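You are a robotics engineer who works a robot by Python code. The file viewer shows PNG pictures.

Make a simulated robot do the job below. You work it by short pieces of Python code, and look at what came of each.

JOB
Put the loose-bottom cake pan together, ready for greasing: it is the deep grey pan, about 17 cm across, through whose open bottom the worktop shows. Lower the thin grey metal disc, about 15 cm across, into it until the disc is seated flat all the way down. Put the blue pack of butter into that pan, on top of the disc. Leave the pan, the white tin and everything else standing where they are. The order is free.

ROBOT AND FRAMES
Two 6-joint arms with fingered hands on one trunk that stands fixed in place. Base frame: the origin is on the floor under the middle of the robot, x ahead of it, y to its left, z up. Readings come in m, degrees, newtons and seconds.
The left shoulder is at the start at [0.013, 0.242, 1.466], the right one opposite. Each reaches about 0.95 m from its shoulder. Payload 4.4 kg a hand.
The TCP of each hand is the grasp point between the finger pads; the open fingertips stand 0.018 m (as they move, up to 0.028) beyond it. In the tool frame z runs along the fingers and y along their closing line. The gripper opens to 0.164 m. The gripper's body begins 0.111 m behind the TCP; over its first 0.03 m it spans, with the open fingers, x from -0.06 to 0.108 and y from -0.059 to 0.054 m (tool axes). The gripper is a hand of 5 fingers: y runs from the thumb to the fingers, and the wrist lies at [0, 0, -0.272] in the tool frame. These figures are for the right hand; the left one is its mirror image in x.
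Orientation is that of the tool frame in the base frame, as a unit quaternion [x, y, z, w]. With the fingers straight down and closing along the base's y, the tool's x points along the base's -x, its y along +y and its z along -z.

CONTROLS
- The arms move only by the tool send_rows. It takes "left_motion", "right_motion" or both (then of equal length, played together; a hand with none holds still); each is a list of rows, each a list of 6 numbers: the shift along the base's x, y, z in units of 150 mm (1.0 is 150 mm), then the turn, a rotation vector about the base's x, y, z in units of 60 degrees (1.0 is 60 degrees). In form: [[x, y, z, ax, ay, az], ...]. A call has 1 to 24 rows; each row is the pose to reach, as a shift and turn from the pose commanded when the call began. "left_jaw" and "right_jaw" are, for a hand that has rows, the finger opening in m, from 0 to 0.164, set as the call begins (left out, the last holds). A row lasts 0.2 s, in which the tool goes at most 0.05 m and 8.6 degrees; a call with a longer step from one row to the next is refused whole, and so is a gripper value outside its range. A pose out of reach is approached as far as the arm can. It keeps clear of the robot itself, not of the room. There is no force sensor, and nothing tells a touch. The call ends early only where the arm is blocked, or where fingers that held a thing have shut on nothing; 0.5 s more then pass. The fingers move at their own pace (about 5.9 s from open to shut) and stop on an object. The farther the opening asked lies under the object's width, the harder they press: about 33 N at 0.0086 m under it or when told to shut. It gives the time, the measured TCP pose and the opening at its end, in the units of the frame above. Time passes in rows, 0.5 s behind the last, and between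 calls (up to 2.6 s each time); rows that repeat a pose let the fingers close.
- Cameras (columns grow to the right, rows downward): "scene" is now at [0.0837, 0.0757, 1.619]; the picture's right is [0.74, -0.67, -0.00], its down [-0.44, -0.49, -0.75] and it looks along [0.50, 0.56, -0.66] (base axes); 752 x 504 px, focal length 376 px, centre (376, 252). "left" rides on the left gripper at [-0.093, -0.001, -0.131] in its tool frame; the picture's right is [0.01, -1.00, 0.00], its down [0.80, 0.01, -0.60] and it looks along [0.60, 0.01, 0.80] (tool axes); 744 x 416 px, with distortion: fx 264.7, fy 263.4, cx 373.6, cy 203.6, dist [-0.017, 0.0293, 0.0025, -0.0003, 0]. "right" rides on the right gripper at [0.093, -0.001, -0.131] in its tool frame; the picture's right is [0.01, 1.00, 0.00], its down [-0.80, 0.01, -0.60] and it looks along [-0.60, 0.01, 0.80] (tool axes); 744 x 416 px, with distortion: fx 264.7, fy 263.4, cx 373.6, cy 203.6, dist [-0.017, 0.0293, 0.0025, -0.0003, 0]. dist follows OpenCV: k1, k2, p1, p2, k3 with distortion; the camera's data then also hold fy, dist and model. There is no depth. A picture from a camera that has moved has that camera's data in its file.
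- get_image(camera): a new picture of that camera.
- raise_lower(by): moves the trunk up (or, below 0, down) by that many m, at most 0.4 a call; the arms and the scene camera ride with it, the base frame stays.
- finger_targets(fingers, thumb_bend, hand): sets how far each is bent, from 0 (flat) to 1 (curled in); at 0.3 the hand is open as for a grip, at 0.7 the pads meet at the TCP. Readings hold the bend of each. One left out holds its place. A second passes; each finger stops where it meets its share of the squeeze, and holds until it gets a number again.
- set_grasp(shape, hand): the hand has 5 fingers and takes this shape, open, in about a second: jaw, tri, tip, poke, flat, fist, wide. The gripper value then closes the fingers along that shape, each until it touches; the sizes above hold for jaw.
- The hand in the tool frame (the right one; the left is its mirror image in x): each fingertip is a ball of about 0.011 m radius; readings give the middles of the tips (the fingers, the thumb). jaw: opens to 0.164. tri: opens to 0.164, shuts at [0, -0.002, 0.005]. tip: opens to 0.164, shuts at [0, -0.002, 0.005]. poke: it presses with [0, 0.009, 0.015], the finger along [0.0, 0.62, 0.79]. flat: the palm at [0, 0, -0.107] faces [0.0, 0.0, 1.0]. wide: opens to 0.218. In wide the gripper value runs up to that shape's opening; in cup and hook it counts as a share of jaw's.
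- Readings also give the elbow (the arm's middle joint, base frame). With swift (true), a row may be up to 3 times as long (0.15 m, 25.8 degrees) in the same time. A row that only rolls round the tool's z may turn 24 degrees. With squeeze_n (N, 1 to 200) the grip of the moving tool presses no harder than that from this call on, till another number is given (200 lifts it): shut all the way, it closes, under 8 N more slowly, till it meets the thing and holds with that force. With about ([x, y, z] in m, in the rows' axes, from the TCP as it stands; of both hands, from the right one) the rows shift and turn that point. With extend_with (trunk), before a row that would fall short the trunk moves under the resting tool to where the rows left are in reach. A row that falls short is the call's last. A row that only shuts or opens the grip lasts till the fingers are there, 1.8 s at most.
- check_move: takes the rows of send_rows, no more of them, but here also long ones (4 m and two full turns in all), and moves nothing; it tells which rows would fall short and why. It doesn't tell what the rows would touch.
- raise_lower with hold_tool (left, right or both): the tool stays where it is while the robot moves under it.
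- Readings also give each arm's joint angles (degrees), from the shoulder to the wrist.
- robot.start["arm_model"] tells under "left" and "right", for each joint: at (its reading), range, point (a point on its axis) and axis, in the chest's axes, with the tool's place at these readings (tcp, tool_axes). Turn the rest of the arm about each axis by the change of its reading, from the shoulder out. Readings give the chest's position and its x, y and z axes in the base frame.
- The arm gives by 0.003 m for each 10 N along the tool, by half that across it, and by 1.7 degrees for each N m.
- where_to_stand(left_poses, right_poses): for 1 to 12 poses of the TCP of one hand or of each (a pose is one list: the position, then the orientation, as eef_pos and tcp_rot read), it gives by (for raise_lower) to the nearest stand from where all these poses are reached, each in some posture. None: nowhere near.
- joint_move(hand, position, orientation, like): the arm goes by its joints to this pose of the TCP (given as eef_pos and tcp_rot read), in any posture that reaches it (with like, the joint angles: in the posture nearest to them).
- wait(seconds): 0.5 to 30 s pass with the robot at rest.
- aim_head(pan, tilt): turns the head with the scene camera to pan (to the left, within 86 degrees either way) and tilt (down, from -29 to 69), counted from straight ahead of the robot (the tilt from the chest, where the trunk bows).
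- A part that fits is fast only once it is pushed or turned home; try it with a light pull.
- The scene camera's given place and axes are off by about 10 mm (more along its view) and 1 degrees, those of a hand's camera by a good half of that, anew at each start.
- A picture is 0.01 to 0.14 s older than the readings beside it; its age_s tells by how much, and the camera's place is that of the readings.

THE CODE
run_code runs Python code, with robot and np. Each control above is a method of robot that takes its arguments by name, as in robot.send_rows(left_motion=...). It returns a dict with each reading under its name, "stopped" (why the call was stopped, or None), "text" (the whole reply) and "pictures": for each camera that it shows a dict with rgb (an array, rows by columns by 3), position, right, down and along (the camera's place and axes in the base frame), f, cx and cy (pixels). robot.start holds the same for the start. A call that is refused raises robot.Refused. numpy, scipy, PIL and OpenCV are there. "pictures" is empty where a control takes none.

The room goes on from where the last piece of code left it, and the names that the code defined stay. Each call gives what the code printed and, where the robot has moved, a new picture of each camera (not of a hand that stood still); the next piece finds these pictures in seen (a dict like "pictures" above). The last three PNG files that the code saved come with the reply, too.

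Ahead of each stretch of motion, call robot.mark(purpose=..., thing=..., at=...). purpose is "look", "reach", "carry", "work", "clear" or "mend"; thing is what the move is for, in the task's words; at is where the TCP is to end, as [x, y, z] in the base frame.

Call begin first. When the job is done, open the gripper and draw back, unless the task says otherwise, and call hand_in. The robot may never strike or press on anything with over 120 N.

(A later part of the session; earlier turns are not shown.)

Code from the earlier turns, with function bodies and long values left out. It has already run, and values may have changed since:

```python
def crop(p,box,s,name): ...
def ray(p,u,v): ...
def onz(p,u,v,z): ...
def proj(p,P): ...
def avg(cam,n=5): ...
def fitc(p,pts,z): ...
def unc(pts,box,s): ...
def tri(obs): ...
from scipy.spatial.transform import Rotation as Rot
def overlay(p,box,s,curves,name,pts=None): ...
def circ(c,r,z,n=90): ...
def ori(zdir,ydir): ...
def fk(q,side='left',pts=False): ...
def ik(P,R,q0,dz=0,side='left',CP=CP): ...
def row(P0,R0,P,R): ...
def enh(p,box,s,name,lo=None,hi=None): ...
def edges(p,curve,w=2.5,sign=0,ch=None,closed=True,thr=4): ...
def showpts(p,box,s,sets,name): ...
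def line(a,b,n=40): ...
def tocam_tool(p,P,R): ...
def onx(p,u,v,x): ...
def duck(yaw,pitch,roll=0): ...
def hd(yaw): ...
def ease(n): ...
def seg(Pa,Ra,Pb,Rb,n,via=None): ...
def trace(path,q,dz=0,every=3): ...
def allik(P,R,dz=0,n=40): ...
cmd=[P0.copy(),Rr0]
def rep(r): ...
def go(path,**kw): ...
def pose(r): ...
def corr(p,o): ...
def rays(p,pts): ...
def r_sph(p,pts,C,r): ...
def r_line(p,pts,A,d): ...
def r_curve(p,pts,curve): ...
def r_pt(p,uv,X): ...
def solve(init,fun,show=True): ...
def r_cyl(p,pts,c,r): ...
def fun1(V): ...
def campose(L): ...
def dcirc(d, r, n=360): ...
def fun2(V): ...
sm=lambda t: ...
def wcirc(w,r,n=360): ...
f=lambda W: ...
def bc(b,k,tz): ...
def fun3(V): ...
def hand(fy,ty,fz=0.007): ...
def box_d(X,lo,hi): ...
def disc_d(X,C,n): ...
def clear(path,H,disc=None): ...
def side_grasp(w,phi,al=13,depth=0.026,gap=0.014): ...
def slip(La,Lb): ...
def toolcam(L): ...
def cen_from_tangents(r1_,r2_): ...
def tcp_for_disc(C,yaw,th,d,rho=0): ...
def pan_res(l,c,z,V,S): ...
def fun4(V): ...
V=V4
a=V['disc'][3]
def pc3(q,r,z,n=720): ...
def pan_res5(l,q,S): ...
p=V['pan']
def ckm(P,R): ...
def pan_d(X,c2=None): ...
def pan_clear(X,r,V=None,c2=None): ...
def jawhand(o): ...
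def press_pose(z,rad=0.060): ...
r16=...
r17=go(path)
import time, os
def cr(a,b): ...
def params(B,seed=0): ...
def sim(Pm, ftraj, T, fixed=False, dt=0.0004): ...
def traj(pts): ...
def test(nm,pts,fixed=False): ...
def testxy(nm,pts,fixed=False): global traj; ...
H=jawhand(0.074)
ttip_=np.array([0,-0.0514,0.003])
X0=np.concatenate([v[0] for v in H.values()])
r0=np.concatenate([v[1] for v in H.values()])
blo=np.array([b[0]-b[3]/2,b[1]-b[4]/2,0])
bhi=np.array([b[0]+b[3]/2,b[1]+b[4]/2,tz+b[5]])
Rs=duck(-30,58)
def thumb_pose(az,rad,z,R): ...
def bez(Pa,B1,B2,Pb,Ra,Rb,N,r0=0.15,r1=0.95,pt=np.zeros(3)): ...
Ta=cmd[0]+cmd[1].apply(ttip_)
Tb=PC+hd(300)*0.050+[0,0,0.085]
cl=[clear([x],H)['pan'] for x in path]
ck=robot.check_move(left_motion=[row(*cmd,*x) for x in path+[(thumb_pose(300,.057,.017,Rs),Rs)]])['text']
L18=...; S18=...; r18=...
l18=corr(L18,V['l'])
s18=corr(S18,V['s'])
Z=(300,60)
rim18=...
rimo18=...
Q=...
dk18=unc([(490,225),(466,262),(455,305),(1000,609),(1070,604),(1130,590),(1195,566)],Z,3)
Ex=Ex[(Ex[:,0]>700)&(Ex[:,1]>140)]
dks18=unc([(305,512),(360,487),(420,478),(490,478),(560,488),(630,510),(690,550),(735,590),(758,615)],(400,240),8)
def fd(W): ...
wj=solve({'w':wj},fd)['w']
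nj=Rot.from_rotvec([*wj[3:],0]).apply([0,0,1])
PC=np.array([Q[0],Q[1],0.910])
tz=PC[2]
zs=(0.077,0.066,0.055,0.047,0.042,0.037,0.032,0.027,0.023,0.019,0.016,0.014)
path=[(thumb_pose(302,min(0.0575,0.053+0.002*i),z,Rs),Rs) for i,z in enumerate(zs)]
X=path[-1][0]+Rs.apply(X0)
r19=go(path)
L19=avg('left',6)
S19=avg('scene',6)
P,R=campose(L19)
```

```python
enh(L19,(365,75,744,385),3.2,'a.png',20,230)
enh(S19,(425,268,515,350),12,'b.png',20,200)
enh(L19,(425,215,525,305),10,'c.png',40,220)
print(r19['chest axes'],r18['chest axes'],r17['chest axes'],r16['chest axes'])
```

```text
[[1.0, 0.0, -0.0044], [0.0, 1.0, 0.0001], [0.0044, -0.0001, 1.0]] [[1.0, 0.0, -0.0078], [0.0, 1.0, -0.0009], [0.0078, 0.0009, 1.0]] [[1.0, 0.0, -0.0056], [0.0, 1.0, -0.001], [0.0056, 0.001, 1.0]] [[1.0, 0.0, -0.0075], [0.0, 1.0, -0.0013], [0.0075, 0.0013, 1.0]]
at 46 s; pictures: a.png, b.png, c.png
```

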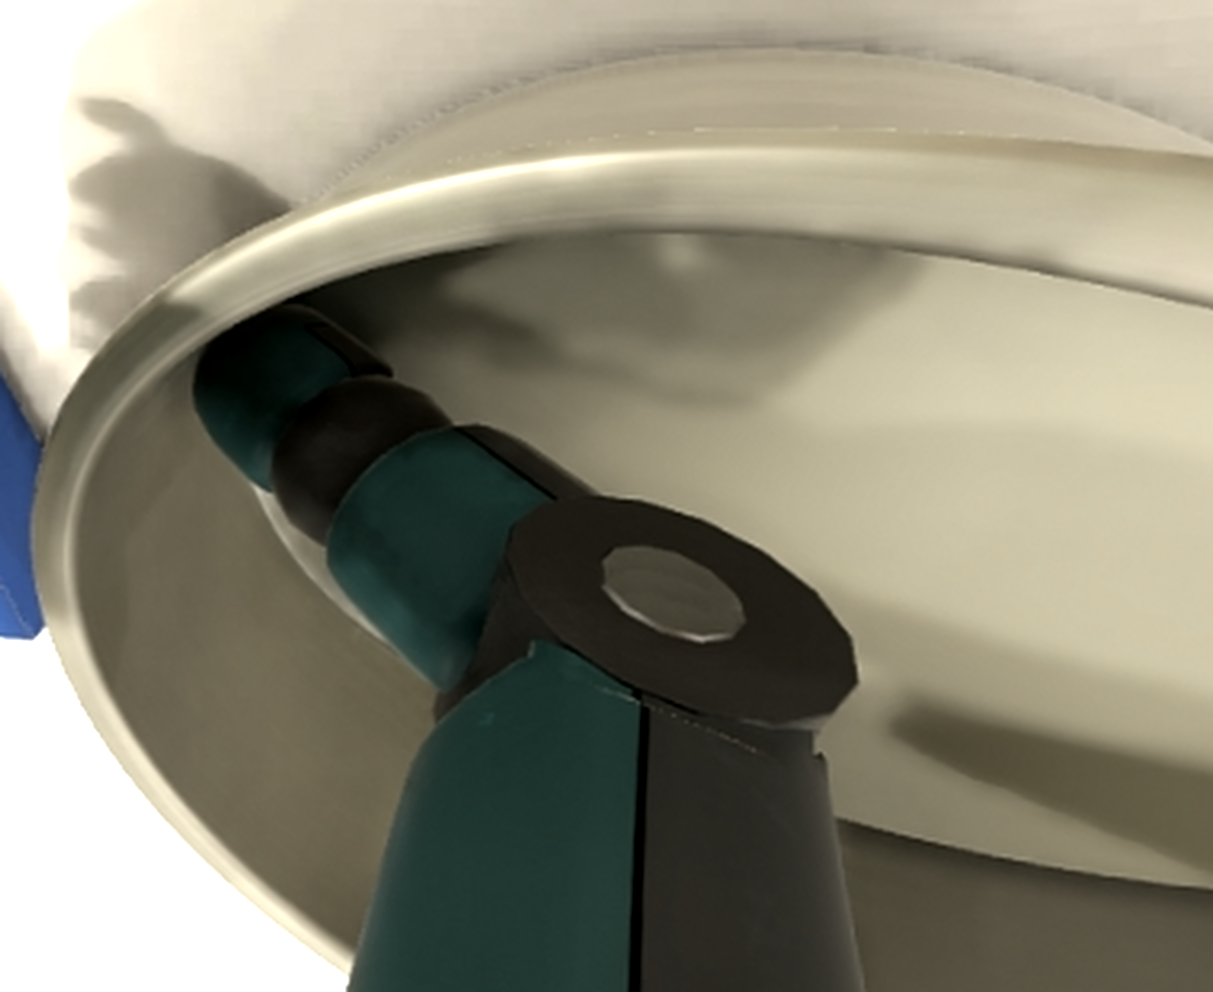

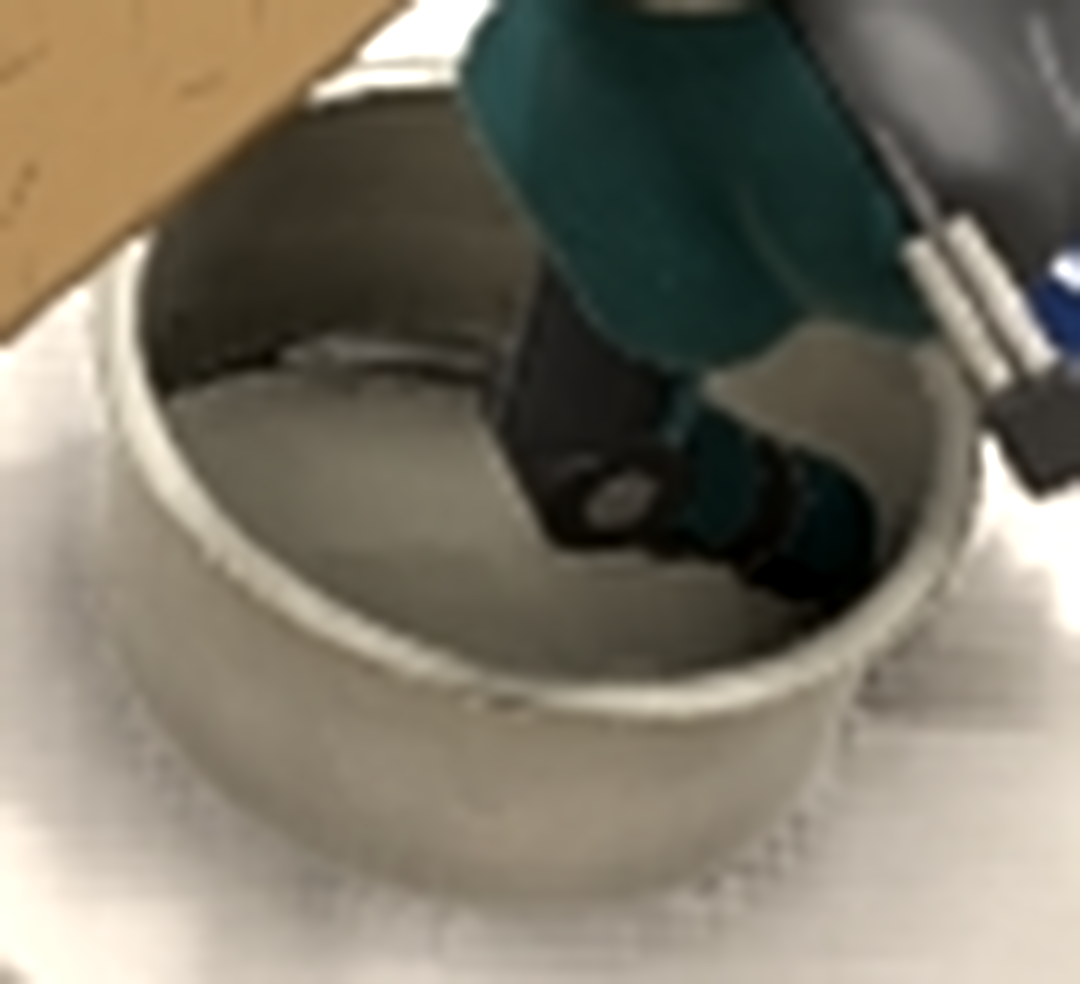

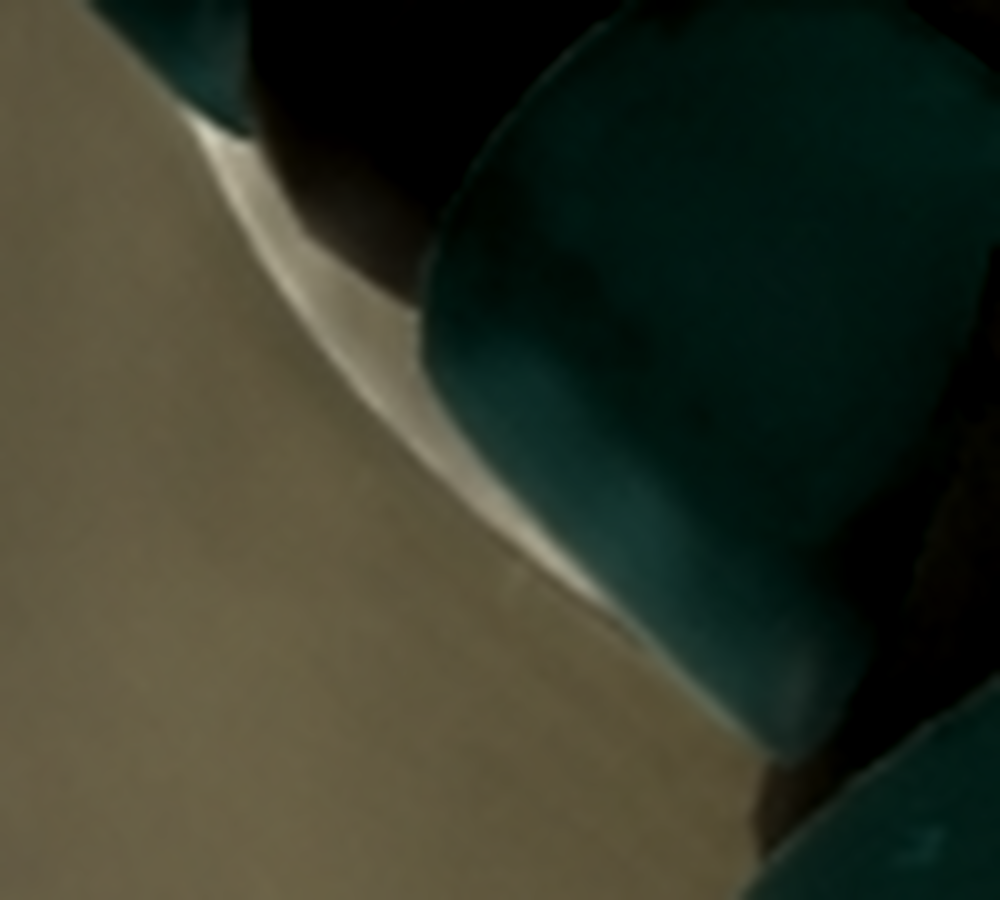

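```python
l19=corr(L19,V['l']);s19=corr(S19,V['s']);Z=(365,75)
rim19=unc([(78,520),(95,460),(150,388),(220,332),(300,292),(400,260),(520,238),(660,230),(800,235),(950,253),(1100,280),(1200,305),(80,590),(105,665),(160,755),(250,855),(340,930)],Z,3.2)
rimo19=unc([(31,520),(50,430),(110,335),(200,258),(300,205),(420,167),(560,141),(720,129),(900,129),(1100,142),(1200,153),(45,620),(95,730),(180,835),(280,925),(345,972)],Z,3.2)
out19=unc([(350,168),(440,118),(560,75),(700,51),(830,48),(960,64),(1080,95),(1180,138)],Z,3.2)
wall19=unc([(195,135),(260,270),(350,390),(470,505),(600,612),(720,728)],(425,215),10)
rimS19=unc([(142,290),(160,400),(230,512),(330,598),(450,660),(580,686),(700,684),(810,648),(900,570),(937,480),(930,390),(330,103),(440,90)],(425,268),12)
def fq(W):
    q=W['q'];return {'rim':r_curve(l19,rim19,pc3(q,W['r'][0],p[2])),'rimo':r_curve(l19,rimo19,pc3(q,W['r'][1],p[2]-.001)),'out':r_curve(l19,out19,pc3(q,.0765,0)),'wall':r_curve(l19,wall19,pc3(q,p[4],.0015)),'S':r_curve(s19,rimS19,pc3(q,p[3],p[2]))}
Q19=solve({'q':[*PC,0,0],'r':[.0777,.086]},fq)['q']
dk19=unc([(850,820),(950,847),(1050,868),(1150,883),(1205,887)],Z,3.2)
dks19=unc([(170,400),(230,378),(300,370),(400,378),(470,393)],(425,268),12)
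P,R=campose(L19);Tt=P+R.apply(r19['left_fingertips'][4]);print('thumb',Tt-Q19[:3],np.hypot(*(Tt-Q19[:3])[:2]))
def fd(W):
    X=wcirc(W['w'],a,720);n_=Rot.from_rotvec([*W['w'][3:],0]).apply([0,0,1])
    return {'L':r_curve(l19,dk19,X)/1,'S':r_curve(s19,dks19,X)/1,'z':[(X[:,2].min()-0.911)/.001],'r':[(np.hypot(*(X[:,:2]-Q19[:2]).T).max()-.0745)/.001],'t':[((Tt-W['w'][:3])@n_-0.012)/.002]}
w19=solve({'w':wj},fd)['w'];n19=Rot.from_rotvec([*w19[3:],0]).apply([0,0,1]);X=wcirc(w19,a)-Q19[:3]
print(np.degrees(np.arccos(n19[2])),np.degrees(np.arctan2(n19[1],n19[0])),X[X[:,2].argmin()],X[X[:,2].argmax()],np.hypot(*X[::15,:2].T).round(4))
```

```text
q [0.6347 0.3605 0.9125 0.0294 0.0096] +- [0.0004 0.0003 0.0006 0.0061 0.0042]
r [0.0766 0.0856] +- [0.0004 0.0004]
{'rim': 1.7, 'rimo': 0.96, 'out': 0.59, 'wall': 1.25, 'S': 0.57}
thumb [ 0.0386575  -0.04750911  0.03558223] 0.06124963267935419
w [ 0.6304  0.3589  0.9393 -0.2037  0.3439] +- [0.0016 0.0019 0.0012 0.026  0.0122]
{'L': 0.64, 'S': 0.66, 'z': 0.03, 'r': 0.24, 't': 0.69}
22.901109622265817 30.647655983760604 [ 0.05308364  0.03287077 -0.00149237] [-0.06159001 -0.03611426  0.05503909] [0.0643 0.0628 0.0624 0.0632 0.065  0.0674 0.0699 0.072  0.0735 0.0742
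 0.0741 0.0735 0.0727 0.0719 0.0714 0.0714 0.0718 0.0724 0.0728 0.0728
 0.0721 0.0706 0.0686 0.0664]
at 46 s; pictures: none, as the robot has not moved
```

```python
Pm=params(150,1);t0=time.time()
o2=sim(Pm,traj([(0,83,.058,.05),(.2,83,.058,.042),(1.0,83,.058,.013)]),1.1);okk=(~o2['done'])&(np.abs(o2['az'])<25)
print(time.time()-t0,okk.sum())
for k_ in ('h','t','mu','N'): print(k_,{float(u):int((okk&(Pm[k_]==u)).sum()) for u in np.unique(Pm[k_])})
Pc_={k:v[okk] for k,v in Pm.items()};print(o2['az'][okk].round(0),Pc_['R'].round(4))
```

```text
14.695626974105835 29
h {0.001: 2, 0.0015: 6, 0.002: 5, 0.003: 16}
t {0.0012: 11, 0.0015: 11, 0.002: 7}
mu {0.3: 3, 0.4: 9, 0.5: 8, 0.7: 7, 1.0: 2}
N {16.0: 5, 24.0: 11, 32.0: 13}
[ 3.  6.  4. 10.  6.  4.  5.  4.  5.  5.  6.  9.  5.  9.  4. 11.  3.  5.
  8.  6.  7.  3.  5.  6.  5.  5.  4.  8.  4.] [0.0739 0.074  0.0738 0.074  0.0736 0.0741 0.0736 0.0738 0.0736 0.074
 0.0737 0.0738 0.0737 0.074  0.0738 0.0739 0.0741 0.0742 0.0739 0.0739
 0.0737 0.0737 0.0738 0.0745 0.074  0.0742 0.074  0.0739 0.0747]
at 46 s; pictures: none, as the robot has not moved
```

```python
def multi(strats,Pc,fixed=False):
    n_=len(Pc['h']);Pm_={k:np.tile(v,len(strats)) for k,v in Pc.items()};T=max(s[-1][0] for s in strats.values())+.1
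    ts=np.arange(0,T+.01,4e-4);TR=np.array([[np.interp(ts,np.array(s)[:,0],np.array(s)[:,i]) for i in (1,2,3)] for s in strats.values()])
    first=[True]
    def f(t):
        if first[0]: first[0]=False;return np.array([0,0,.1])
        return np.repeat(TR[:,:,int(round(t/4e-4))],n_,0)
    o_=sim(Pm_,f,T,fixed);o_={k:v.reshape(len(strats),n_) for k,v in o_.items()}
    for i,k in enumerate(strats):
        dn=o_['done'][i];print(k,'ok %.2f F %.0f/%.0f pan %.3f az %s'%(dn.mean(),np.median(o_['F'][i]),o_['F'][i].max(),np.median(o_['pp'][i]),np.median(o_['az'][i][~dn]).round(0) if (~dn).any() else None),{float(u):round(float(dn[Pc['mu']==u].mean()),1) for u in np.unique(Pc['mu'])})
    return o_
def pol(az,r): return np.array([-r*np.cos(np.radians(az)),r*np.sin(np.radians(az))])
def stroke(az,r,daz,dl,zend=.011):
    q=pol(az,r);z0=0.0385-0.364*q[0];e_=q+pol(daz,dl)
    return [(0,*q,z0+.03),(.15,*q,z0+.004),(.2,*q,z0+.001),(1.1,*e_,zend)]
t0=time.time();St={}
for az in (95,105,120,135):
    St[(az,None)]=stroke(az,.058,0,0)
    for daz in (110,160,210): St[(az,daz)]=stroke(az,.056,daz,.014)
multi(St,Pc_);print(time.time()-t0)
```

```text
(95, None) ok 0.07 F 34/50 pan 0.001 az 91.0 {0.3: 0.0, 0.4: 0.2, 0.5: 0.0, 0.7: 0.0, 1.0: 0.0}
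(95, 110) ok 0.41 F 14/34 pan 0.001 az 83.0 {0.3: 0.3, 0.4: 0.8, 0.5: 0.5, 0.7: 0.0, 1.0: 0.0}
(95, 160) ok 0.24 F 18/45 pan 0.001 az 78.0 {0.3: 0.3, 0.4: 0.2, 0.5: 0.4, 0.7: 0.1, 1.0: 0.0}
(95, 210) ok 0.00 F 49/57 pan 0.001 az 4.0 {0.3: 0.0, 0.4: 0.0, 0.5: 0.0, 0.7: 0.0, 1.0: 0.0}
(105, None) ok 0.03 F 22/42 pan 0.001 az 80.0 {0.3: 0.0, 0.4: 0.1, 0.5: 0.0, 0.7: 0.0, 1.0: 0.0}
(105, 110) ok 0.38 F 12/24 pan 0.000 az 75.0 {0.3: 0.3, 0.4: 0.7, 0.5: 0.5, 0.7: 0.0, 1.0: 0.0}
(105, 160) ok 0.28 F 16/30 pan 0.001 az 68.0 {0.3: 0.3, 0.4: 0.3, 0.5: 0.4, 0.7: 0.1, 1.0: 0.0}
(105, 210) ok 0.00 F 40/49 pan 0.002 az 6.0 {0.3: 0.0, 0.4: 0.0, 0.5: 0.0, 0.7: 0.0, 1.0: 0.0}
(120, None) ok 0.00 F 18/32 pan 0.001 az 58.0 {0.3: 0.0, 0.4: 0.0, 0.5: 0.0, 0.7: 0.0, 1.0: 0.0}
(120, 110) ok 0.38 F 11/24 pan 0.000 az 64.0 {0.3: 0.3, 0.4: 0.8, 0.5: 0.4, 0.7: 0.0, 1.0: 0.0}
(120, 160) ok 0.10 F 12/29 pan 0.000 az 53.0 {0.3: 0.0, 0.4: 0.1, 0.5: 0.2, 0.7: 0.0, 1.0: 0.0}
(120, 210) ok 0.00 F 27/35 pan 0.001 az 11.0 {0.3: 0.0, 0.4: 0.0, 0.5: 0.0, 0.7: 0.0, 1.0: 0.0}
(135, None) ok 0.00 F 16/24 pan 0.000 az 27.0 {0.3: 0.0, 0.4: 0.0, 0.5: 0.0, 0.7: 0.0, 1.0: 0.0}
(135, 110) ok 0.14 F 12/25 pan 0.002 az 44.0 {0.3: 0.0, 0.4: 0.2, 0.5: 0.2, 0.7: 0.0, 1.0: 0.0}
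(135, 160) ok 0.00 F 13/20 pan 0.000 az 20.0 {0.3: 0.0, 0.4: 0.0, 0.5: 0.0, 0.7: 0.0, 1.0: 0.0}
(135, 210) ok 0.00 F 17/23 pan 0.000 az 4.0 {0.3: 0.0, 0.4: 0.0, 0.5: 0.0, 0.7: 0.0, 1.0: 0.0}
48.05468392372131
at 46 s; pictures: none, as the robot has not moved
```

```python
Pa_=params(200,2);sel=np.where(Pa_['R']<0.0744)[0][:30];Pd={k:v[sel] for k,v in Pa_.items()};print(Pd['mu'],Pd['h'])
def lever(az,r,pz,dl,down,daz=None):
    q=pol(az,r);z0=0.0385-0.364*q[0];e_=q+pol(az if daz is None else daz,dl)
    return [(0,*q,z0+.03),(.15,*q,z0+.004),(.3,*q,z0-pz),(.8,*e_,z0-pz),(1.2,*e_,z0-pz-down)]
St={}
for pz in (.001,.003,.006):
    for r,dl in ((.048,.015),(.056,.009),(.05,.022)): St[(pz,r,dl)]=lever(0,r,pz,dl,.015)
o3=multi(St,Pd,True);print(o3['th'][0].round(0),o3['th'][2].round(0),o3['done'].any(0).astype(int))
```

```text
[0.3 1.  0.5 0.3 1.  1.  0.4 0.4 0.7 0.4 0.4 0.3 0.3 0.5 0.5 1.  1.  0.4
 0.5 0.4 0.3 0.3 0.3 0.4 0.4 0.7 0.3 1.  0.7 0.5] [0.003  0.0015 0.003  0.001  0.003  0.001  0.002  0.001  0.002  0.0015
 0.003  0.0015 0.001  0.0015 0.002  0.002  0.003  0.003  0.002  0.001
 0.0015 0.001  0.001  0.0015 0.003  0.002  0.003  0.0015 0.0015 0.002 ]
(0.001, 0.048, 0.015) ok 0.47 F 13/38 pan 0.000 az -0.0 {0.3: 0.4, 0.4: 0.8, 0.5: 0.8, 0.7: 0.3, 1.0: 0.0}
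(0.001, 0.056, 0.009) ok 0.47 F 7/33 pan 0.000 az -0.0 {0.3: 0.1, 0.4: 0.8, 0.5: 1.0, 0.7: 0.7, 1.0: 0.0}
(0.001, 0.05, 0.022) ok 0.80 F 10/43 pan 0.000 az 1.0 {0.3: 0.9, 0.4: 1.0, 0.5: 1.0, 0.7: 1.0, 1.0: 0.2}
(0.003, 0.048, 0.015) ok 0.60 F 15/42 pan 0.000 az -0.0 {0.3: 0.9, 0.4: 0.8, 0.5: 0.8, 0.7: 0.3, 1.0: 0.0}
(0.003, 0.056, 0.009) ok 0.67 F 10/34 pan 0.000 az -0.0 {0.3: 0.8, 0.4: 1.0, 0.5: 0.8, 0.7: 0.7, 1.0: 0.0}
(0.003, 0.05, 0.022) ok 0.83 F 14/35 pan 0.000 az 1.0 {0.3: 1.0, 0.4: 1.0, 0.5: 1.0, 0.7: 1.0, 1.0: 0.2}
(0.006, 0.048, 0.015) ok 0.50 F 28/51 pan 0.000 az -0.0 {0.3: 0.6, 0.4: 0.8, 0.5: 0.8, 0.7: 0.0, 1.0: 0.0}
(0.006, 0.056, 0.009) ok 0.67 F 17/45 pan 0.000 az 0.0 {0.3: 0.9, 0.4: 0.9, 0.5: 0.8, 0.7: 0.7, 1.0: 0.0}
(0.006, 0.05, 0.022) ok 0.73 F 25/54 pan 0.000 az -1.0 {0.3: 1.0, 0.4: 1.0, 0.5: 0.8, 0.7: 0.7, 1.0: 0.0}
[17. 15. 10. 18. 12. 13. 18. 10. 13. 10. 11. 10. 10. 10. 10. 15. 13. 10.
 12. 10. 10. 19. 19. 10. 10. 12. 19. 13. 10. 10.] [10. 15. 10. 10. 10. 13. 10. 10. 10. 10. 10. 10. 10. 10. 10. 13. 12. 10.
 10. 10. 10. 10. 10. 10. 10. 10. 19. 13. 10. 10.] [1 0 1 1 1 0 1 1 1 1 1 1 1 1 1 0 0 1 1 1 1 1 1 1 1 1 1 0 1 1]
at 46 s; pictures: none, as the robot has not moved
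```

```python
def sim2(Pm,rho0,Fsq,azd,down,T1=1.0,T2=.8,slope=0.,dt=4e-4):
    B=len(Pm['h']);A=.0726;NS=32;RF=.0145
    act=np.arange(NS)[None]<Pm['N'][:,None];an=(np.arange(NS)[None]+Pm['ph'][:,None])*2*np.pi/Pm['N'][:,None];n=np.stack([np.cos(an),np.sin(an),0*an],-1)
    th=.36;k=np.sqrt(Pm['R']**2-A*A);ht=Pm['t']/2
    c=np.stack([-k*np.sin(th)*.95,0*k,A*np.sin(th)+ht],1);m=np.tile([np.sin(th),0,np.cos(th)],(B,1));v=np.zeros((B,3));w=np.zeros((B,3))
    er=np.stack([-np.cos(azd),np.sin(azd),0*azd],1);et=np.stack([np.sin(azd),np.cos(azd),0*azd],1);ez=np.array([0,0,1.])
    z0=0.0252+(rho0-.005)*.354+.0162;f=er*(rho0-.006)[:,None]+ez*z0[:,None];fv=np.zeros((B,3));u=rho0-.006
    M=.8;I=M*A*A/2;MF=.5;Wd=.7
    be=np.radians([0,5,10,15,20,25,30,36,43,51,60,70,80,90]);cb,sb=np.cos(be),np.sin(be)
    NC=2*NS+2;S=np.zeros((B,NC,3));K=np.r_[np.full(NC-1,1.2e5),1.5e4];done=np.zeros(B,bool);Fmax=np.zeros(B)
    mu=np.concatenate([np.tile(Pm['mu'][:,None],(1,2*NS)),Pm['mut'][:,None],Pm['muf'][:,None]],1)
    for it in range(int((T1+T2+.2)/dt)):
        t=it*dt;nm=(n*m[:,None]).sum(-1);nc=(n*c[:,None]).sum(-1);dm=nm[...,None]*cb-m[:,2,None,None]*sb
        pen=(nc-Pm['rl'][:,None])[...,None]*cb-(c[:,2]-Pm['h'])[:,None,None]*sb+A*np.sqrt(1.0000001-dm*dm)+ht[:,None,None]*np.abs(dm)
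        j=pen.argmin(-1);pl=pen.min(-1)*act;pwl=(pen[...,0]+(Pm['rl']-Pm['R'])[:,None])*act
        D=np.concatenate([n*cb[j][...,None]-ez*sb[j][...,None],n,np.tile(-ez,(B,1,1)),m[:,None]],1)
        Dm=(D*m[:,None]).sum(-1,keepdims=True);rad=D-Dm*m[:,None];r=A*rad/(np.linalg.norm(rad,axis=-1,keepdims=True)+1e-9)+ht[:,None,None]*np.tanh(Dm*20)*m[:,None]
        hf=((f-c)*m).sum(1);r[:,-1]=f-c-m*(hf-ht)[:,None]
        P_=np.maximum(np.concatenate([pl,pwl,-(c[:,2]+r[:,-2,2])[:,None],(RF+ht-hf)[:,None]],1),0)
        vr=v[:,None]+cr(w[:,None],r);vr[:,-1]-=fv;vn=(vr*D).sum(-1);Nn=np.maximum(K*P_+60*vn*(P_>0),0)
        S+=vr*dt*K[:,None]*.7;S-=(S*D).sum(-1,keepdims=True)*D;S*=np.minimum(1,mu*Nn/(np.linalg.norm(S,axis=-1)+1e-12))[...,None]
        F=-Nn[...,None]*D-S;live=(~done)[:,None]
        v=(v+dt*(F.sum(1)-Wd*ez-4*v)/M)*live;w=(w+dt*(cr(r,F).sum(1)-4*A*A/2*w)/I)*live;c+=v*dt;m+=cr(w,m)*dt;m/=np.linalg.norm(m,axis=1,keepdims=True)
        rr=(f*er).sum(1);u=np.minimum(u+.028*dt,rr+Fsq/6000);zc=z0-slope*min(t,T1)-down*np.clip((t-T1)/T2,0,1)
        Ff=er*(6000*(u-rr)-2e4*np.maximum(rr-Pm['R']+RF,0))[:,None]-et*(4000*(f*et).sum(1))[:,None]+ez*(2800*(zc-f[:,2]))[:,None]
        fv=(fv+dt*(Ff-F[:,-1]-50*fv)/MF)*live;f+=fv*dt;Fmax=np.maximum(Fmax,np.linalg.norm(F[:,-1],axis=1))
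        done|=m[:,2]>np.cos(.15)
        if it==int(T1/dt): mid_=(np.degrees(np.arccos(m[:,2])),c[:,2]+r[:,-2,2],rr)
    return dict(done=done,th=np.degrees(np.arccos(m[:,2])),F=Fmax,th1=mid_[0],lift=mid_[1],rr=mid_[2])
def multi2(cases,Pc,**kw):
    n_=len(Pc['h']);Pm_={k:np.tile(v,len(cases)) for k,v in Pc.items()};C=np.repeat(np.array(cases,float),n_,0)
    o_={k:v.reshape(len(cases),n_) for k,v in sim2(Pm_,C[:,0],C[:,1],np.radians(C[:,2]),C[:,3],slope=C[:,4],**kw).items()}
    for i,k in enumerate(cases):
        dn=o_['done'][i];print(k,'ok %.2f F %.0f/%.0f th1 %.1f lift %.4f rr %.3f'%(dn.mean(),np.median(o_['F'][i]),o_['F'][i].max(),np.median(o_['th1'][i]),np.median(o_['lift'][i]),np.median(o_['rr'][i])),{float(u):round(float(dn[Pc['mu']==u].mean()),1) for u in np.unique(Pc['mu'])})
    return o_
o4=multi2([(r_,F_,0,.028,0) for r_ in (.026,.033,.040,.047) for F_ in (8,15,25)]+[(.036,12,15,.028,0),(.036,12,30,.028,0)],Pd)
for y_ in (-149,-135):
    for p_ in (80,90,100):
        R=duck(y_,p_);print(y_,p_,ik(PC+hd(211)*0.066+[0,0,0.06],R,[25,25,0,80,20,-95,-140]),ik(PC+hd(211)*0.066+[0,0,0.11],R,[25,25,0,80,20,-95,-140]))
```

```text
(0.026, 8, 0, 0.028, 0) ok 0.00 F 67/68 th1 20.1 lift -0.0000 rr 0.028 {0.3: 0.0, 0.4: 0.0, 0.5: 0.0, 0.7: 0.0, 1.0: 0.0}
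(0.026, 15, 0, 0.028, 0) ok 0.00 F 71/73 th1 20.1 lift -0.0000 rr 0.032 {0.3: 0.0, 0.4: 0.0, 0.5: 0.0, 0.7: 0.0, 1.0: 0.0}
(0.026, 25, 0, 0.028, 0) ok 0.10 F 77/80 th1 19.6 lift 0.0000 rr 0.039 {0.3: 0.0, 0.4: 0.0, 0.5: 0.4, 0.7: 0.3, 1.0: 0.0}
(0.033, 8, 0, 0.028, 0) ok 0.00 F 66/68 th1 20.0 lift 0.0000 rr 0.035 {0.3: 0.0, 0.4: 0.0, 0.5: 0.0, 0.7: 0.0, 1.0: 0.0}
(0.033, 15, 0, 0.028, 0) ok 0.20 F 69/73 th1 19.6 lift 0.0001 rr 0.040 {0.3: 0.0, 0.4: 0.2, 0.5: 0.6, 0.7: 0.3, 1.0: 0.0}
(0.033, 25, 0, 0.028, 0) ok 0.43 F 51/80 th1 18.5 lift 0.0025 rr 0.049 {0.3: 0.2, 0.4: 0.5, 0.5: 0.8, 0.7: 1.0, 1.0: 0.0}
(0.04, 8, 0, 0.028, 0) ok 0.27 F 65/68 th1 19.4 lift 0.0002 rr 0.042 {0.3: 0.0, 0.4: 0.1, 0.5: 0.6, 0.7: 0.7, 1.0: 0.3}
(0.04, 15, 0, 0.028, 0) ok 0.57 F 30/72 th1 18.1 lift 0.0025 rr 0.049 {0.3: 0.4, 0.4: 0.5, 0.5: 1.0, 0.7: 1.0, 1.0: 0.3}
(0.04, 25, 0, 0.028, 0) ok 0.70 F 27/79 th1 13.9 lift 0.0051 rr 0.058 {0.3: 0.9, 0.4: 0.8, 0.5: 1.0, 0.7: 1.0, 1.0: 0.0}
(0.047, 8, 0, 0.028, 0) ok 0.60 F 17/67 th1 18.4 lift 0.0015 rr 0.051 {0.3: 0.2, 0.4: 0.5, 0.5: 0.8, 0.7: 1.0, 1.0: 0.8}
(0.047, 15, 0, 0.028, 0) ok 0.77 F 14/71 th1 8.6 lift 0.0020 rr 0.059 {0.3: 0.9, 0.4: 0.6, 0.5: 1.0, 0.7: 1.0, 1.0: 0.5}
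(0.047, 25, 0, 0.028, 0) ok 0.87 F 14/75 th1 8.6 lift 0.0028 rr 0.060 {0.3: 0.9, 0.4: 1.0, 0.5: 1.0, 0.7: 1.0, 1.0: 0.5}
(0.036, 12, 15, 0.028, 0) ok 0.17 F 68/71 th1 19.4 lift 0.0002 rr 0.042 {0.3: 0.0, 0.4: 0.1, 0.5: 0.6, 0.7: 0.3, 1.0: 0.0}
(0.036, 12, 30, 0.028, 0) ok 0.23 F 66/71 th1 19.4 lift 0.0002 rr 0.048 {0.3: 0.0, 0.4: 0.2, 0.5: 0.6, 0.7: 0.7, 1.0: 0.0}
-149 80 (array([  41.6,   20.9,    0. ,   51.7,   25.1, -102.5, -149.5]), np.float64(0.0)) (array([  42.1,   22.7,    0. ,   59. ,   27.2, -109.9, -146.9]), np.float64(0.0))
-149 90 (array([  33.4,   19. ,    0. ,   68.1,   19.1, -101.3, -146.2]), np.float64(0.0)) (array([  34.9,   20.9,    0. ,   74. ,   21.3, -108.3, -144.3]), np.float64(0.0))
-149 100 (array([  26.7,   16.1,    0. ,   79.9,   10.9,  -97.7, -145. ]), np.float64(0.0)) (array([  28.7,   18. ,    0. ,   85.3,   13.1, -105. , -143.7]), np.float64(0.0))
-135 80 (array([  40.1,   21.9,    0. ,   53.8,   27.8, -101.8, -135.5]), np.float64(0.0)) (array([  40.7,   23.7,    0. ,   60.8,   30.1, -109. , -132.6]), np.float64(0.0))
-135 90 (array([  33.4,   19. ,    0. ,   68.1,   19.1, -101.3, -132.2]), np.float64(0.0)) (array([  34.9,   20.9,    0. ,   74. ,   21.3, -108.3, -130.3]), np.float64(0.0))
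-135 100 (array([  27.9,   15. ,    0. ,   78.4,    8. ,  -98.9, -131.3]), np.float64(0.0)) (array([  29.9,   16.8,    0. ,   83.8,   10.1, -106.3, -130.3]), np.float64(0.0))
at 46 s; pictures: none, as the robot has not moved
```

```python
o5=multi2([(r_,F_,az,.022,s_) for r_ in (.044,.049,.054,.058) for F_,az,s_ in ((25,0,0),(25,0,.006),(25,0,.012),(25,15,.006))],Pd)
```

```text
(0.044, 25, 0, 0.022, 0) ok 0.70 F 19/62 th1 11.5 lift 0.0067 rr 0.060 {0.3: 1.0, 0.4: 0.9, 0.5: 0.8, 0.7: 0.7, 1.0: 0.0}
(0.044, 25, 0, 0.022, 0.006) ok 0.47 F 35/72 th1 17.2 lift 0.0044 rr 0.051 {0.3: 0.5, 0.4: 0.5, 0.5: 1.0, 0.7: 0.3, 1.0: 0.0}
(0.044, 25, 0, 0.022, 0.012) ok 0.33 F 78/82 th1 18.7 lift 0.0012 rr 0.045 {0.3: 0.0, 0.4: 0.5, 0.5: 0.8, 0.7: 0.7, 1.0: 0.0}
(0.044, 25, 15, 0.022, 0.006) ok 0.50 F 44/72 th1 17.7 lift 0.0027 rr 0.052 {0.3: 0.6, 0.4: 0.5, 0.5: 1.0, 0.7: 0.3, 1.0: 0.0}
(0.049, 25, 0, 0.022, 0) ok 0.77 F 12/60 th1 8.6 lift 0.0053 rr 0.060 {0.3: 0.9, 0.4: 1.0, 0.5: 1.0, 0.7: 1.0, 1.0: 0.0}
(0.049, 25, 0, 0.022, 0.006) ok 0.70 F 28/72 th1 12.6 lift 0.0059 rr 0.058 {0.3: 0.9, 0.4: 0.9, 0.5: 1.0, 0.7: 0.7, 1.0: 0.0}
(0.049, 25, 0, 0.022, 0.012) ok 0.60 F 35/82 th1 15.7 lift 0.0032 rr 0.051 {0.3: 0.6, 0.4: 0.6, 0.5: 1.0, 0.7: 1.0, 1.0: 0.0}
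(0.049, 25, 15, 0.022, 0.006) ok 0.70 F 28/71 th1 14.1 lift 0.0038 rr 0.059 {0.3: 0.8, 0.4: 0.9, 0.5: 1.0, 0.7: 1.0, 1.0: 0.0}
(0.054, 25, 0, 0.022, 0) ok 0.67 F 12/55 th1 13.7 lift 0.0026 rr 0.060 {0.3: 0.5, 0.4: 1.0, 0.5: 1.0, 0.7: 1.0, 1.0: 0.0}
(0.054, 25, 0, 0.022, 0.006) ok 0.80 F 16/43 th1 8.6 lift 0.0078 rr 0.060 {0.3: 1.0, 0.4: 1.0, 0.5: 1.0, 0.7: 1.0, 1.0: 0.0}
(0.054, 25, 0, 0.022, 0.012) ok 0.73 F 27/81 th1 12.6 lift 0.0053 rr 0.058 {0.3: 0.9, 0.4: 0.9, 0.5: 1.0, 0.7: 1.0, 1.0: 0.0}
(0.054, 25, 15, 0.022, 0.006) ok 0.70 F 17/68 th1 8.6 lift 0.0026 rr 0.060 {0.3: 0.6, 0.4: 1.0, 0.5: 1.0, 0.7: 1.0, 1.0: 0.0}
(0.058, 25, 0, 0.022, 0) ok 0.50 F 12/52 th1 15.1 lift 0.0020 rr 0.061 {0.3: 0.4, 0.4: 0.6, 0.5: 1.0, 0.7: 0.7, 1.0: 0.0}
(0.058, 25, 0, 0.022, 0.006) ok 0.87 F 12/66 th1 8.6 lift 0.0059 rr 0.060 {0.3: 0.9, 0.4: 1.0, 0.5: 1.0, 0.7: 1.0, 1.0: 0.5}
(0.058, 25, 0, 0.022, 0.012) ok 0.87 F 14/43 th1 8.6 lift 0.0080 rr 0.060 {0.3: 1.0, 0.4: 1.0, 0.5: 1.0, 0.7: 1.0, 1.0: 0.3}
(0.058, 25, 15, 0.022, 0.006) ok 0.70 F 13/63 th1 8.6 lift 0.0020 rr 0.060 {0.3: 0.6, 0.4: 1.0, 0.5: 1.0, 0.7: 1.0, 1.0: 0.0}
at 46 s; pictures: none, as the robot has not moved
```

```python
PC=np.array([0.635,0.361,0.910]);Rl=duck(-145,93);o=0.038;H2=jawhand(o);tt2=np.array([0,-0.0145-o/2,0.003])
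Pb=PC+hd(212)*0.039+[0,0,0.098]-Rl.apply(tt2)
Ta=cmd[0]+cmd[1].apply(ttip_);Tb=Pb+Rl.apply(ttip_)
rv=(Rl*cmd[1].inv()).as_rotvec();N=22;path=[]
for t in np.arange(1,N+1)/N:
    s=0.6*t+0.4*sm(t);u_=np.clip((t-0.13)/0.87,0,1);R=Rot.from_rotvec(rv*(0.45*u_+0.55*sm(u_)))*cmd[1]
    path.append(((1-s)**3*Ta+3*s*(1-s)**2*(Ta+[-.005,.01,.13])+3*s*s*(1-s)*(Tb+[.01,-.005,.02])+s**3*Tb-R.apply(ttip_),R))
cl=[clear([x],jawhand(max(o,0.074-0.0056*i)))['pan'] for i,x in enumerate(path)];print(cl,clear(path,H))
trace(path,r19['left_joint angles'])
ck=robot.check_move(left_motion=[row(*cmd,*x) for x in path+[(Pb-[0,0,.065],Rl)]])['text'];print(ck)
if ck.startswith('every row') and min(cl)>0.002:
    robot.mark(purpose='mend',thing='thin grey metal disc',at=(Pb-[0,0,.037]).tolist())
    r20=go(path,left_jaw=o)
    L20=avg('left',6);S20=avg('scene',6);P,R=campose(L20);print(P,cmd[0])
    overlay(corr(L20,V['l']),(300,40,700,360),3,[wcirc(w19,a,40),circ(PC,p[3],tz+p[2],40),circ(PC,p[4],tz+.002,40)],'a.png')
    overlay(corr(S20,V['s']),(400,240,530,355),8,[wcirc(w19,a,30),circ(PC,p[3],tz+p[2],30),circ(PC,p[4],tz+.002,30)],'b.png')
```

```text
[0.0047, 0.004, 0.0035, 0.0032, 0.0033, 0.0078, 0.0151, 0.0223, 0.0286, 0.0335, 0.0372, 0.0396, 0.0409, 0.0381, 0.034, 0.0297, 0.0253, 0.0214, 0.0181, 0.0155, 0.0136, 0.0119] {'pan': 0.0047, 'table': 0.0106, 'oven': 0.073, 'tin': 0.2051, 'disc': 1.0}
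   [0.698 0.295 0.989] [ 32.6  22.3   0.   63.5  38.3 -69.2 -32.9] 0.0 el [0.25 0.35 1.21] wr [0.57 0.37 1.22]
   [0.687 0.291 1.02 ] [ 34.3  23.9   0.   66.6  40.1 -77.3 -43.1] 0.0 el [0.25 0.36 1.22] wr [0.58 0.37 1.26]
   [0.668 0.287 1.038] [ 36.3  24.6   0.   67.9  40.5 -86.2 -59.9] 0.0 el [0.26 0.36 1.23] wr [0.59 0.37 1.29]
   [0.641 0.287 1.041] [ 37.3  24.1   0.   69.2  37.8 -94.6 -80.2] 0.0 el [0.27 0.36 1.23] wr [0.59 0.36 1.3 ]
   [0.613 0.295 1.033] [  36.6   22.5    0.    71.5   32.1 -101.2 -101.6] 0.0 el [0.27 0.35 1.23] wr [0.59 0.34 1.3 ]
   [0.591 0.307 1.022] [  34.8   20.7    0.    74.4   25.  -105.2 -121.5] 0.0 el [0.26 0.34 1.22] wr [0.58 0.33 1.29]
   [0.577 0.318 1.012] [  32.8   19.2    0.    77.    19.  -106.6 -136.6] 0.0 el [0.25 0.34 1.2 ] wr [0.57 0.32 1.28]
   [0.574 0.321 1.009] [  32.3   18.8    0.    77.5   17.6 -106.7 -139.9] 0.0 el [0.25 0.33 1.2 ] wr [0.56 0.31 1.28]
every row is in reach
left fingertips at the last pose, as now bent (base frame): [[0.508, 0.33, 0.934], [0.525, 0.306, 0.934], [0.541, 0.283, 0.934], [0.558, 0.26, 0.934], [0.609, 0.349, 0.944]]
stopped None t 50.3 pos [0.5742, 0.3227, 1.0071] w 0.0384 bend [0.61, 0.61] q [30.6, 19.1, 0.0, 81.3, 17.9, -108.2, -139.2]
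 tips [[-0.0432, 0.0297, 0.0058], [-0.0139, 0.0297, 0.0058], [0.0137, 0.0301, 0.0062], [0.0429, 0.0299, 0.006], [-0.0004, -0.0329, 0.0024]]
 err mm [-0.2  1.6 -2.1] deg [ 0.08 -0.03  0.08] chest [0.0109, 0.001, 1.465]
[0.57319947 0.32191836 1.00823144] [0.57439353 0.32105462 1.00924263]
at 50 s; pictures: scene, left, a.png, b.png
```

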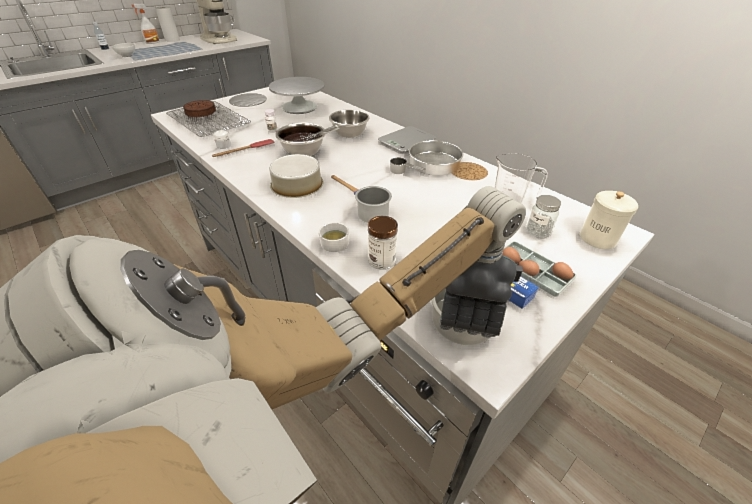

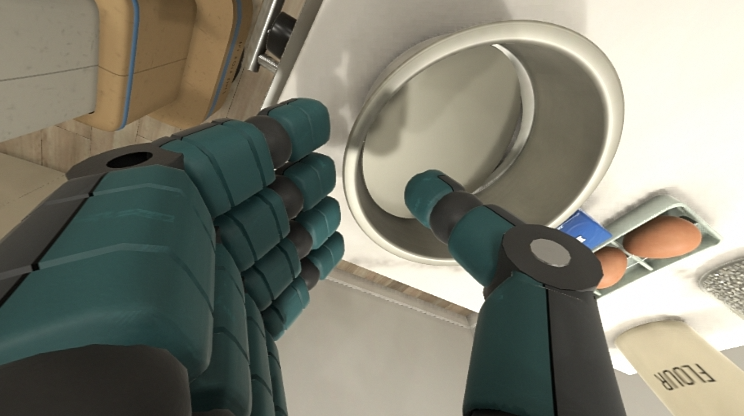

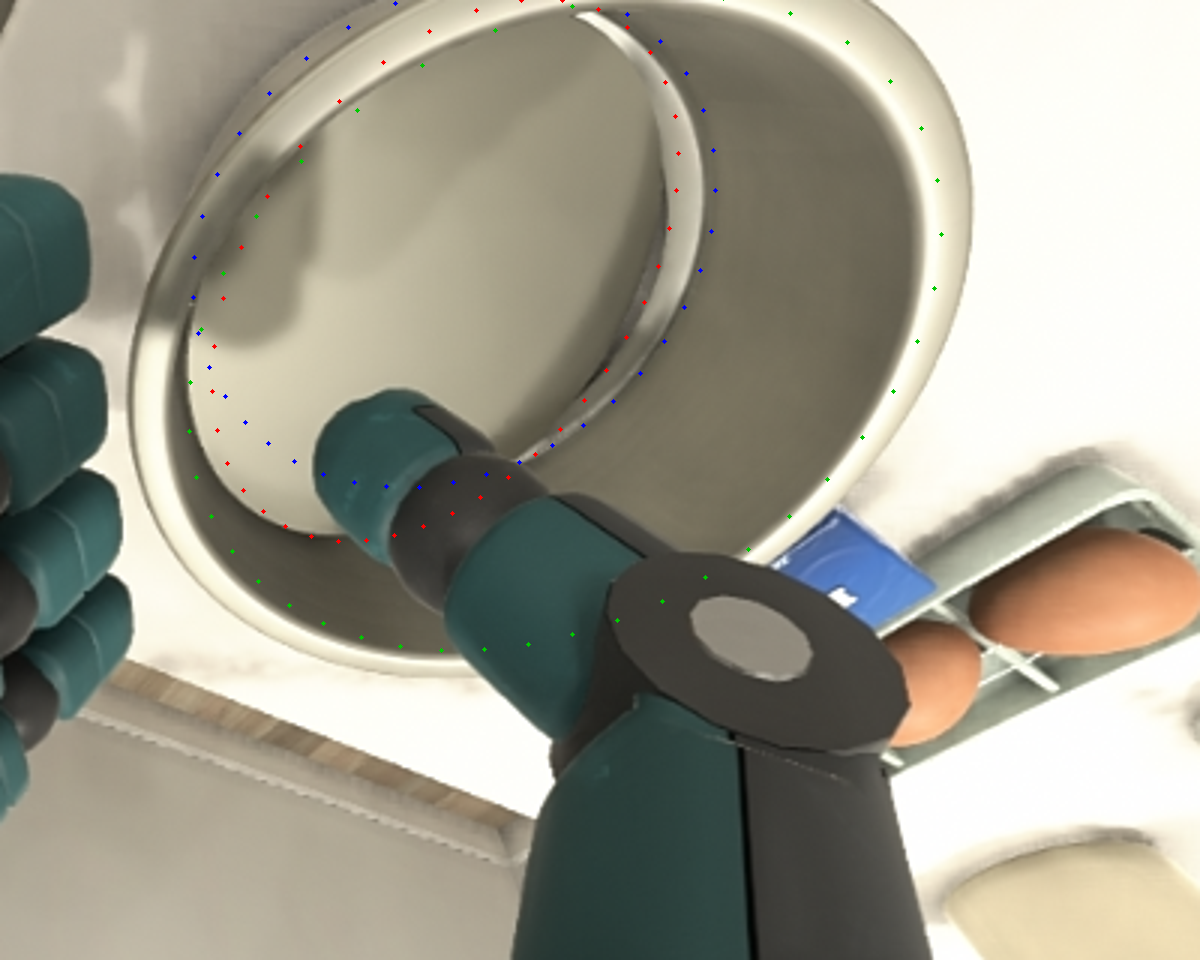

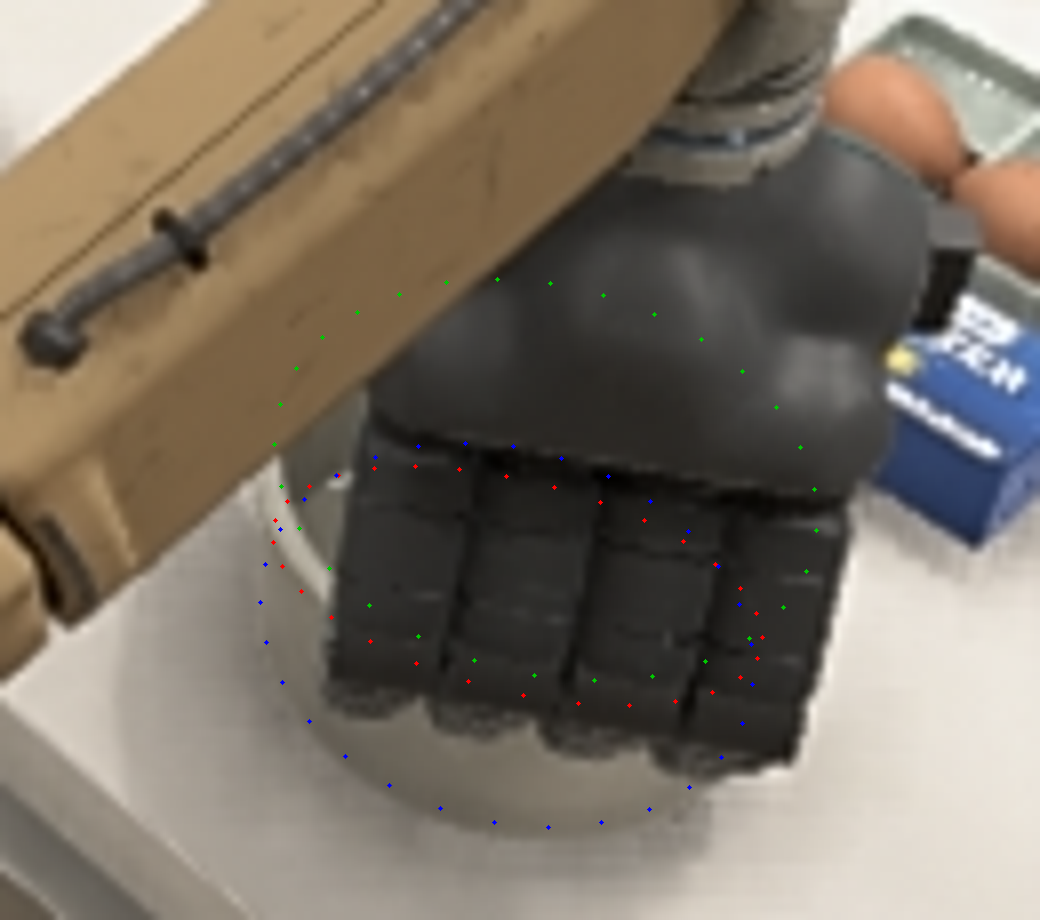

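```python
L20=avg('left',10)
enh(L20,(335,10,635,275),4,'a.png',60,255)
enh(L20,(460,35,550,205),7,'b.png',70,230)
```

```text
at 50 s; pictures: a.png, b.png
```

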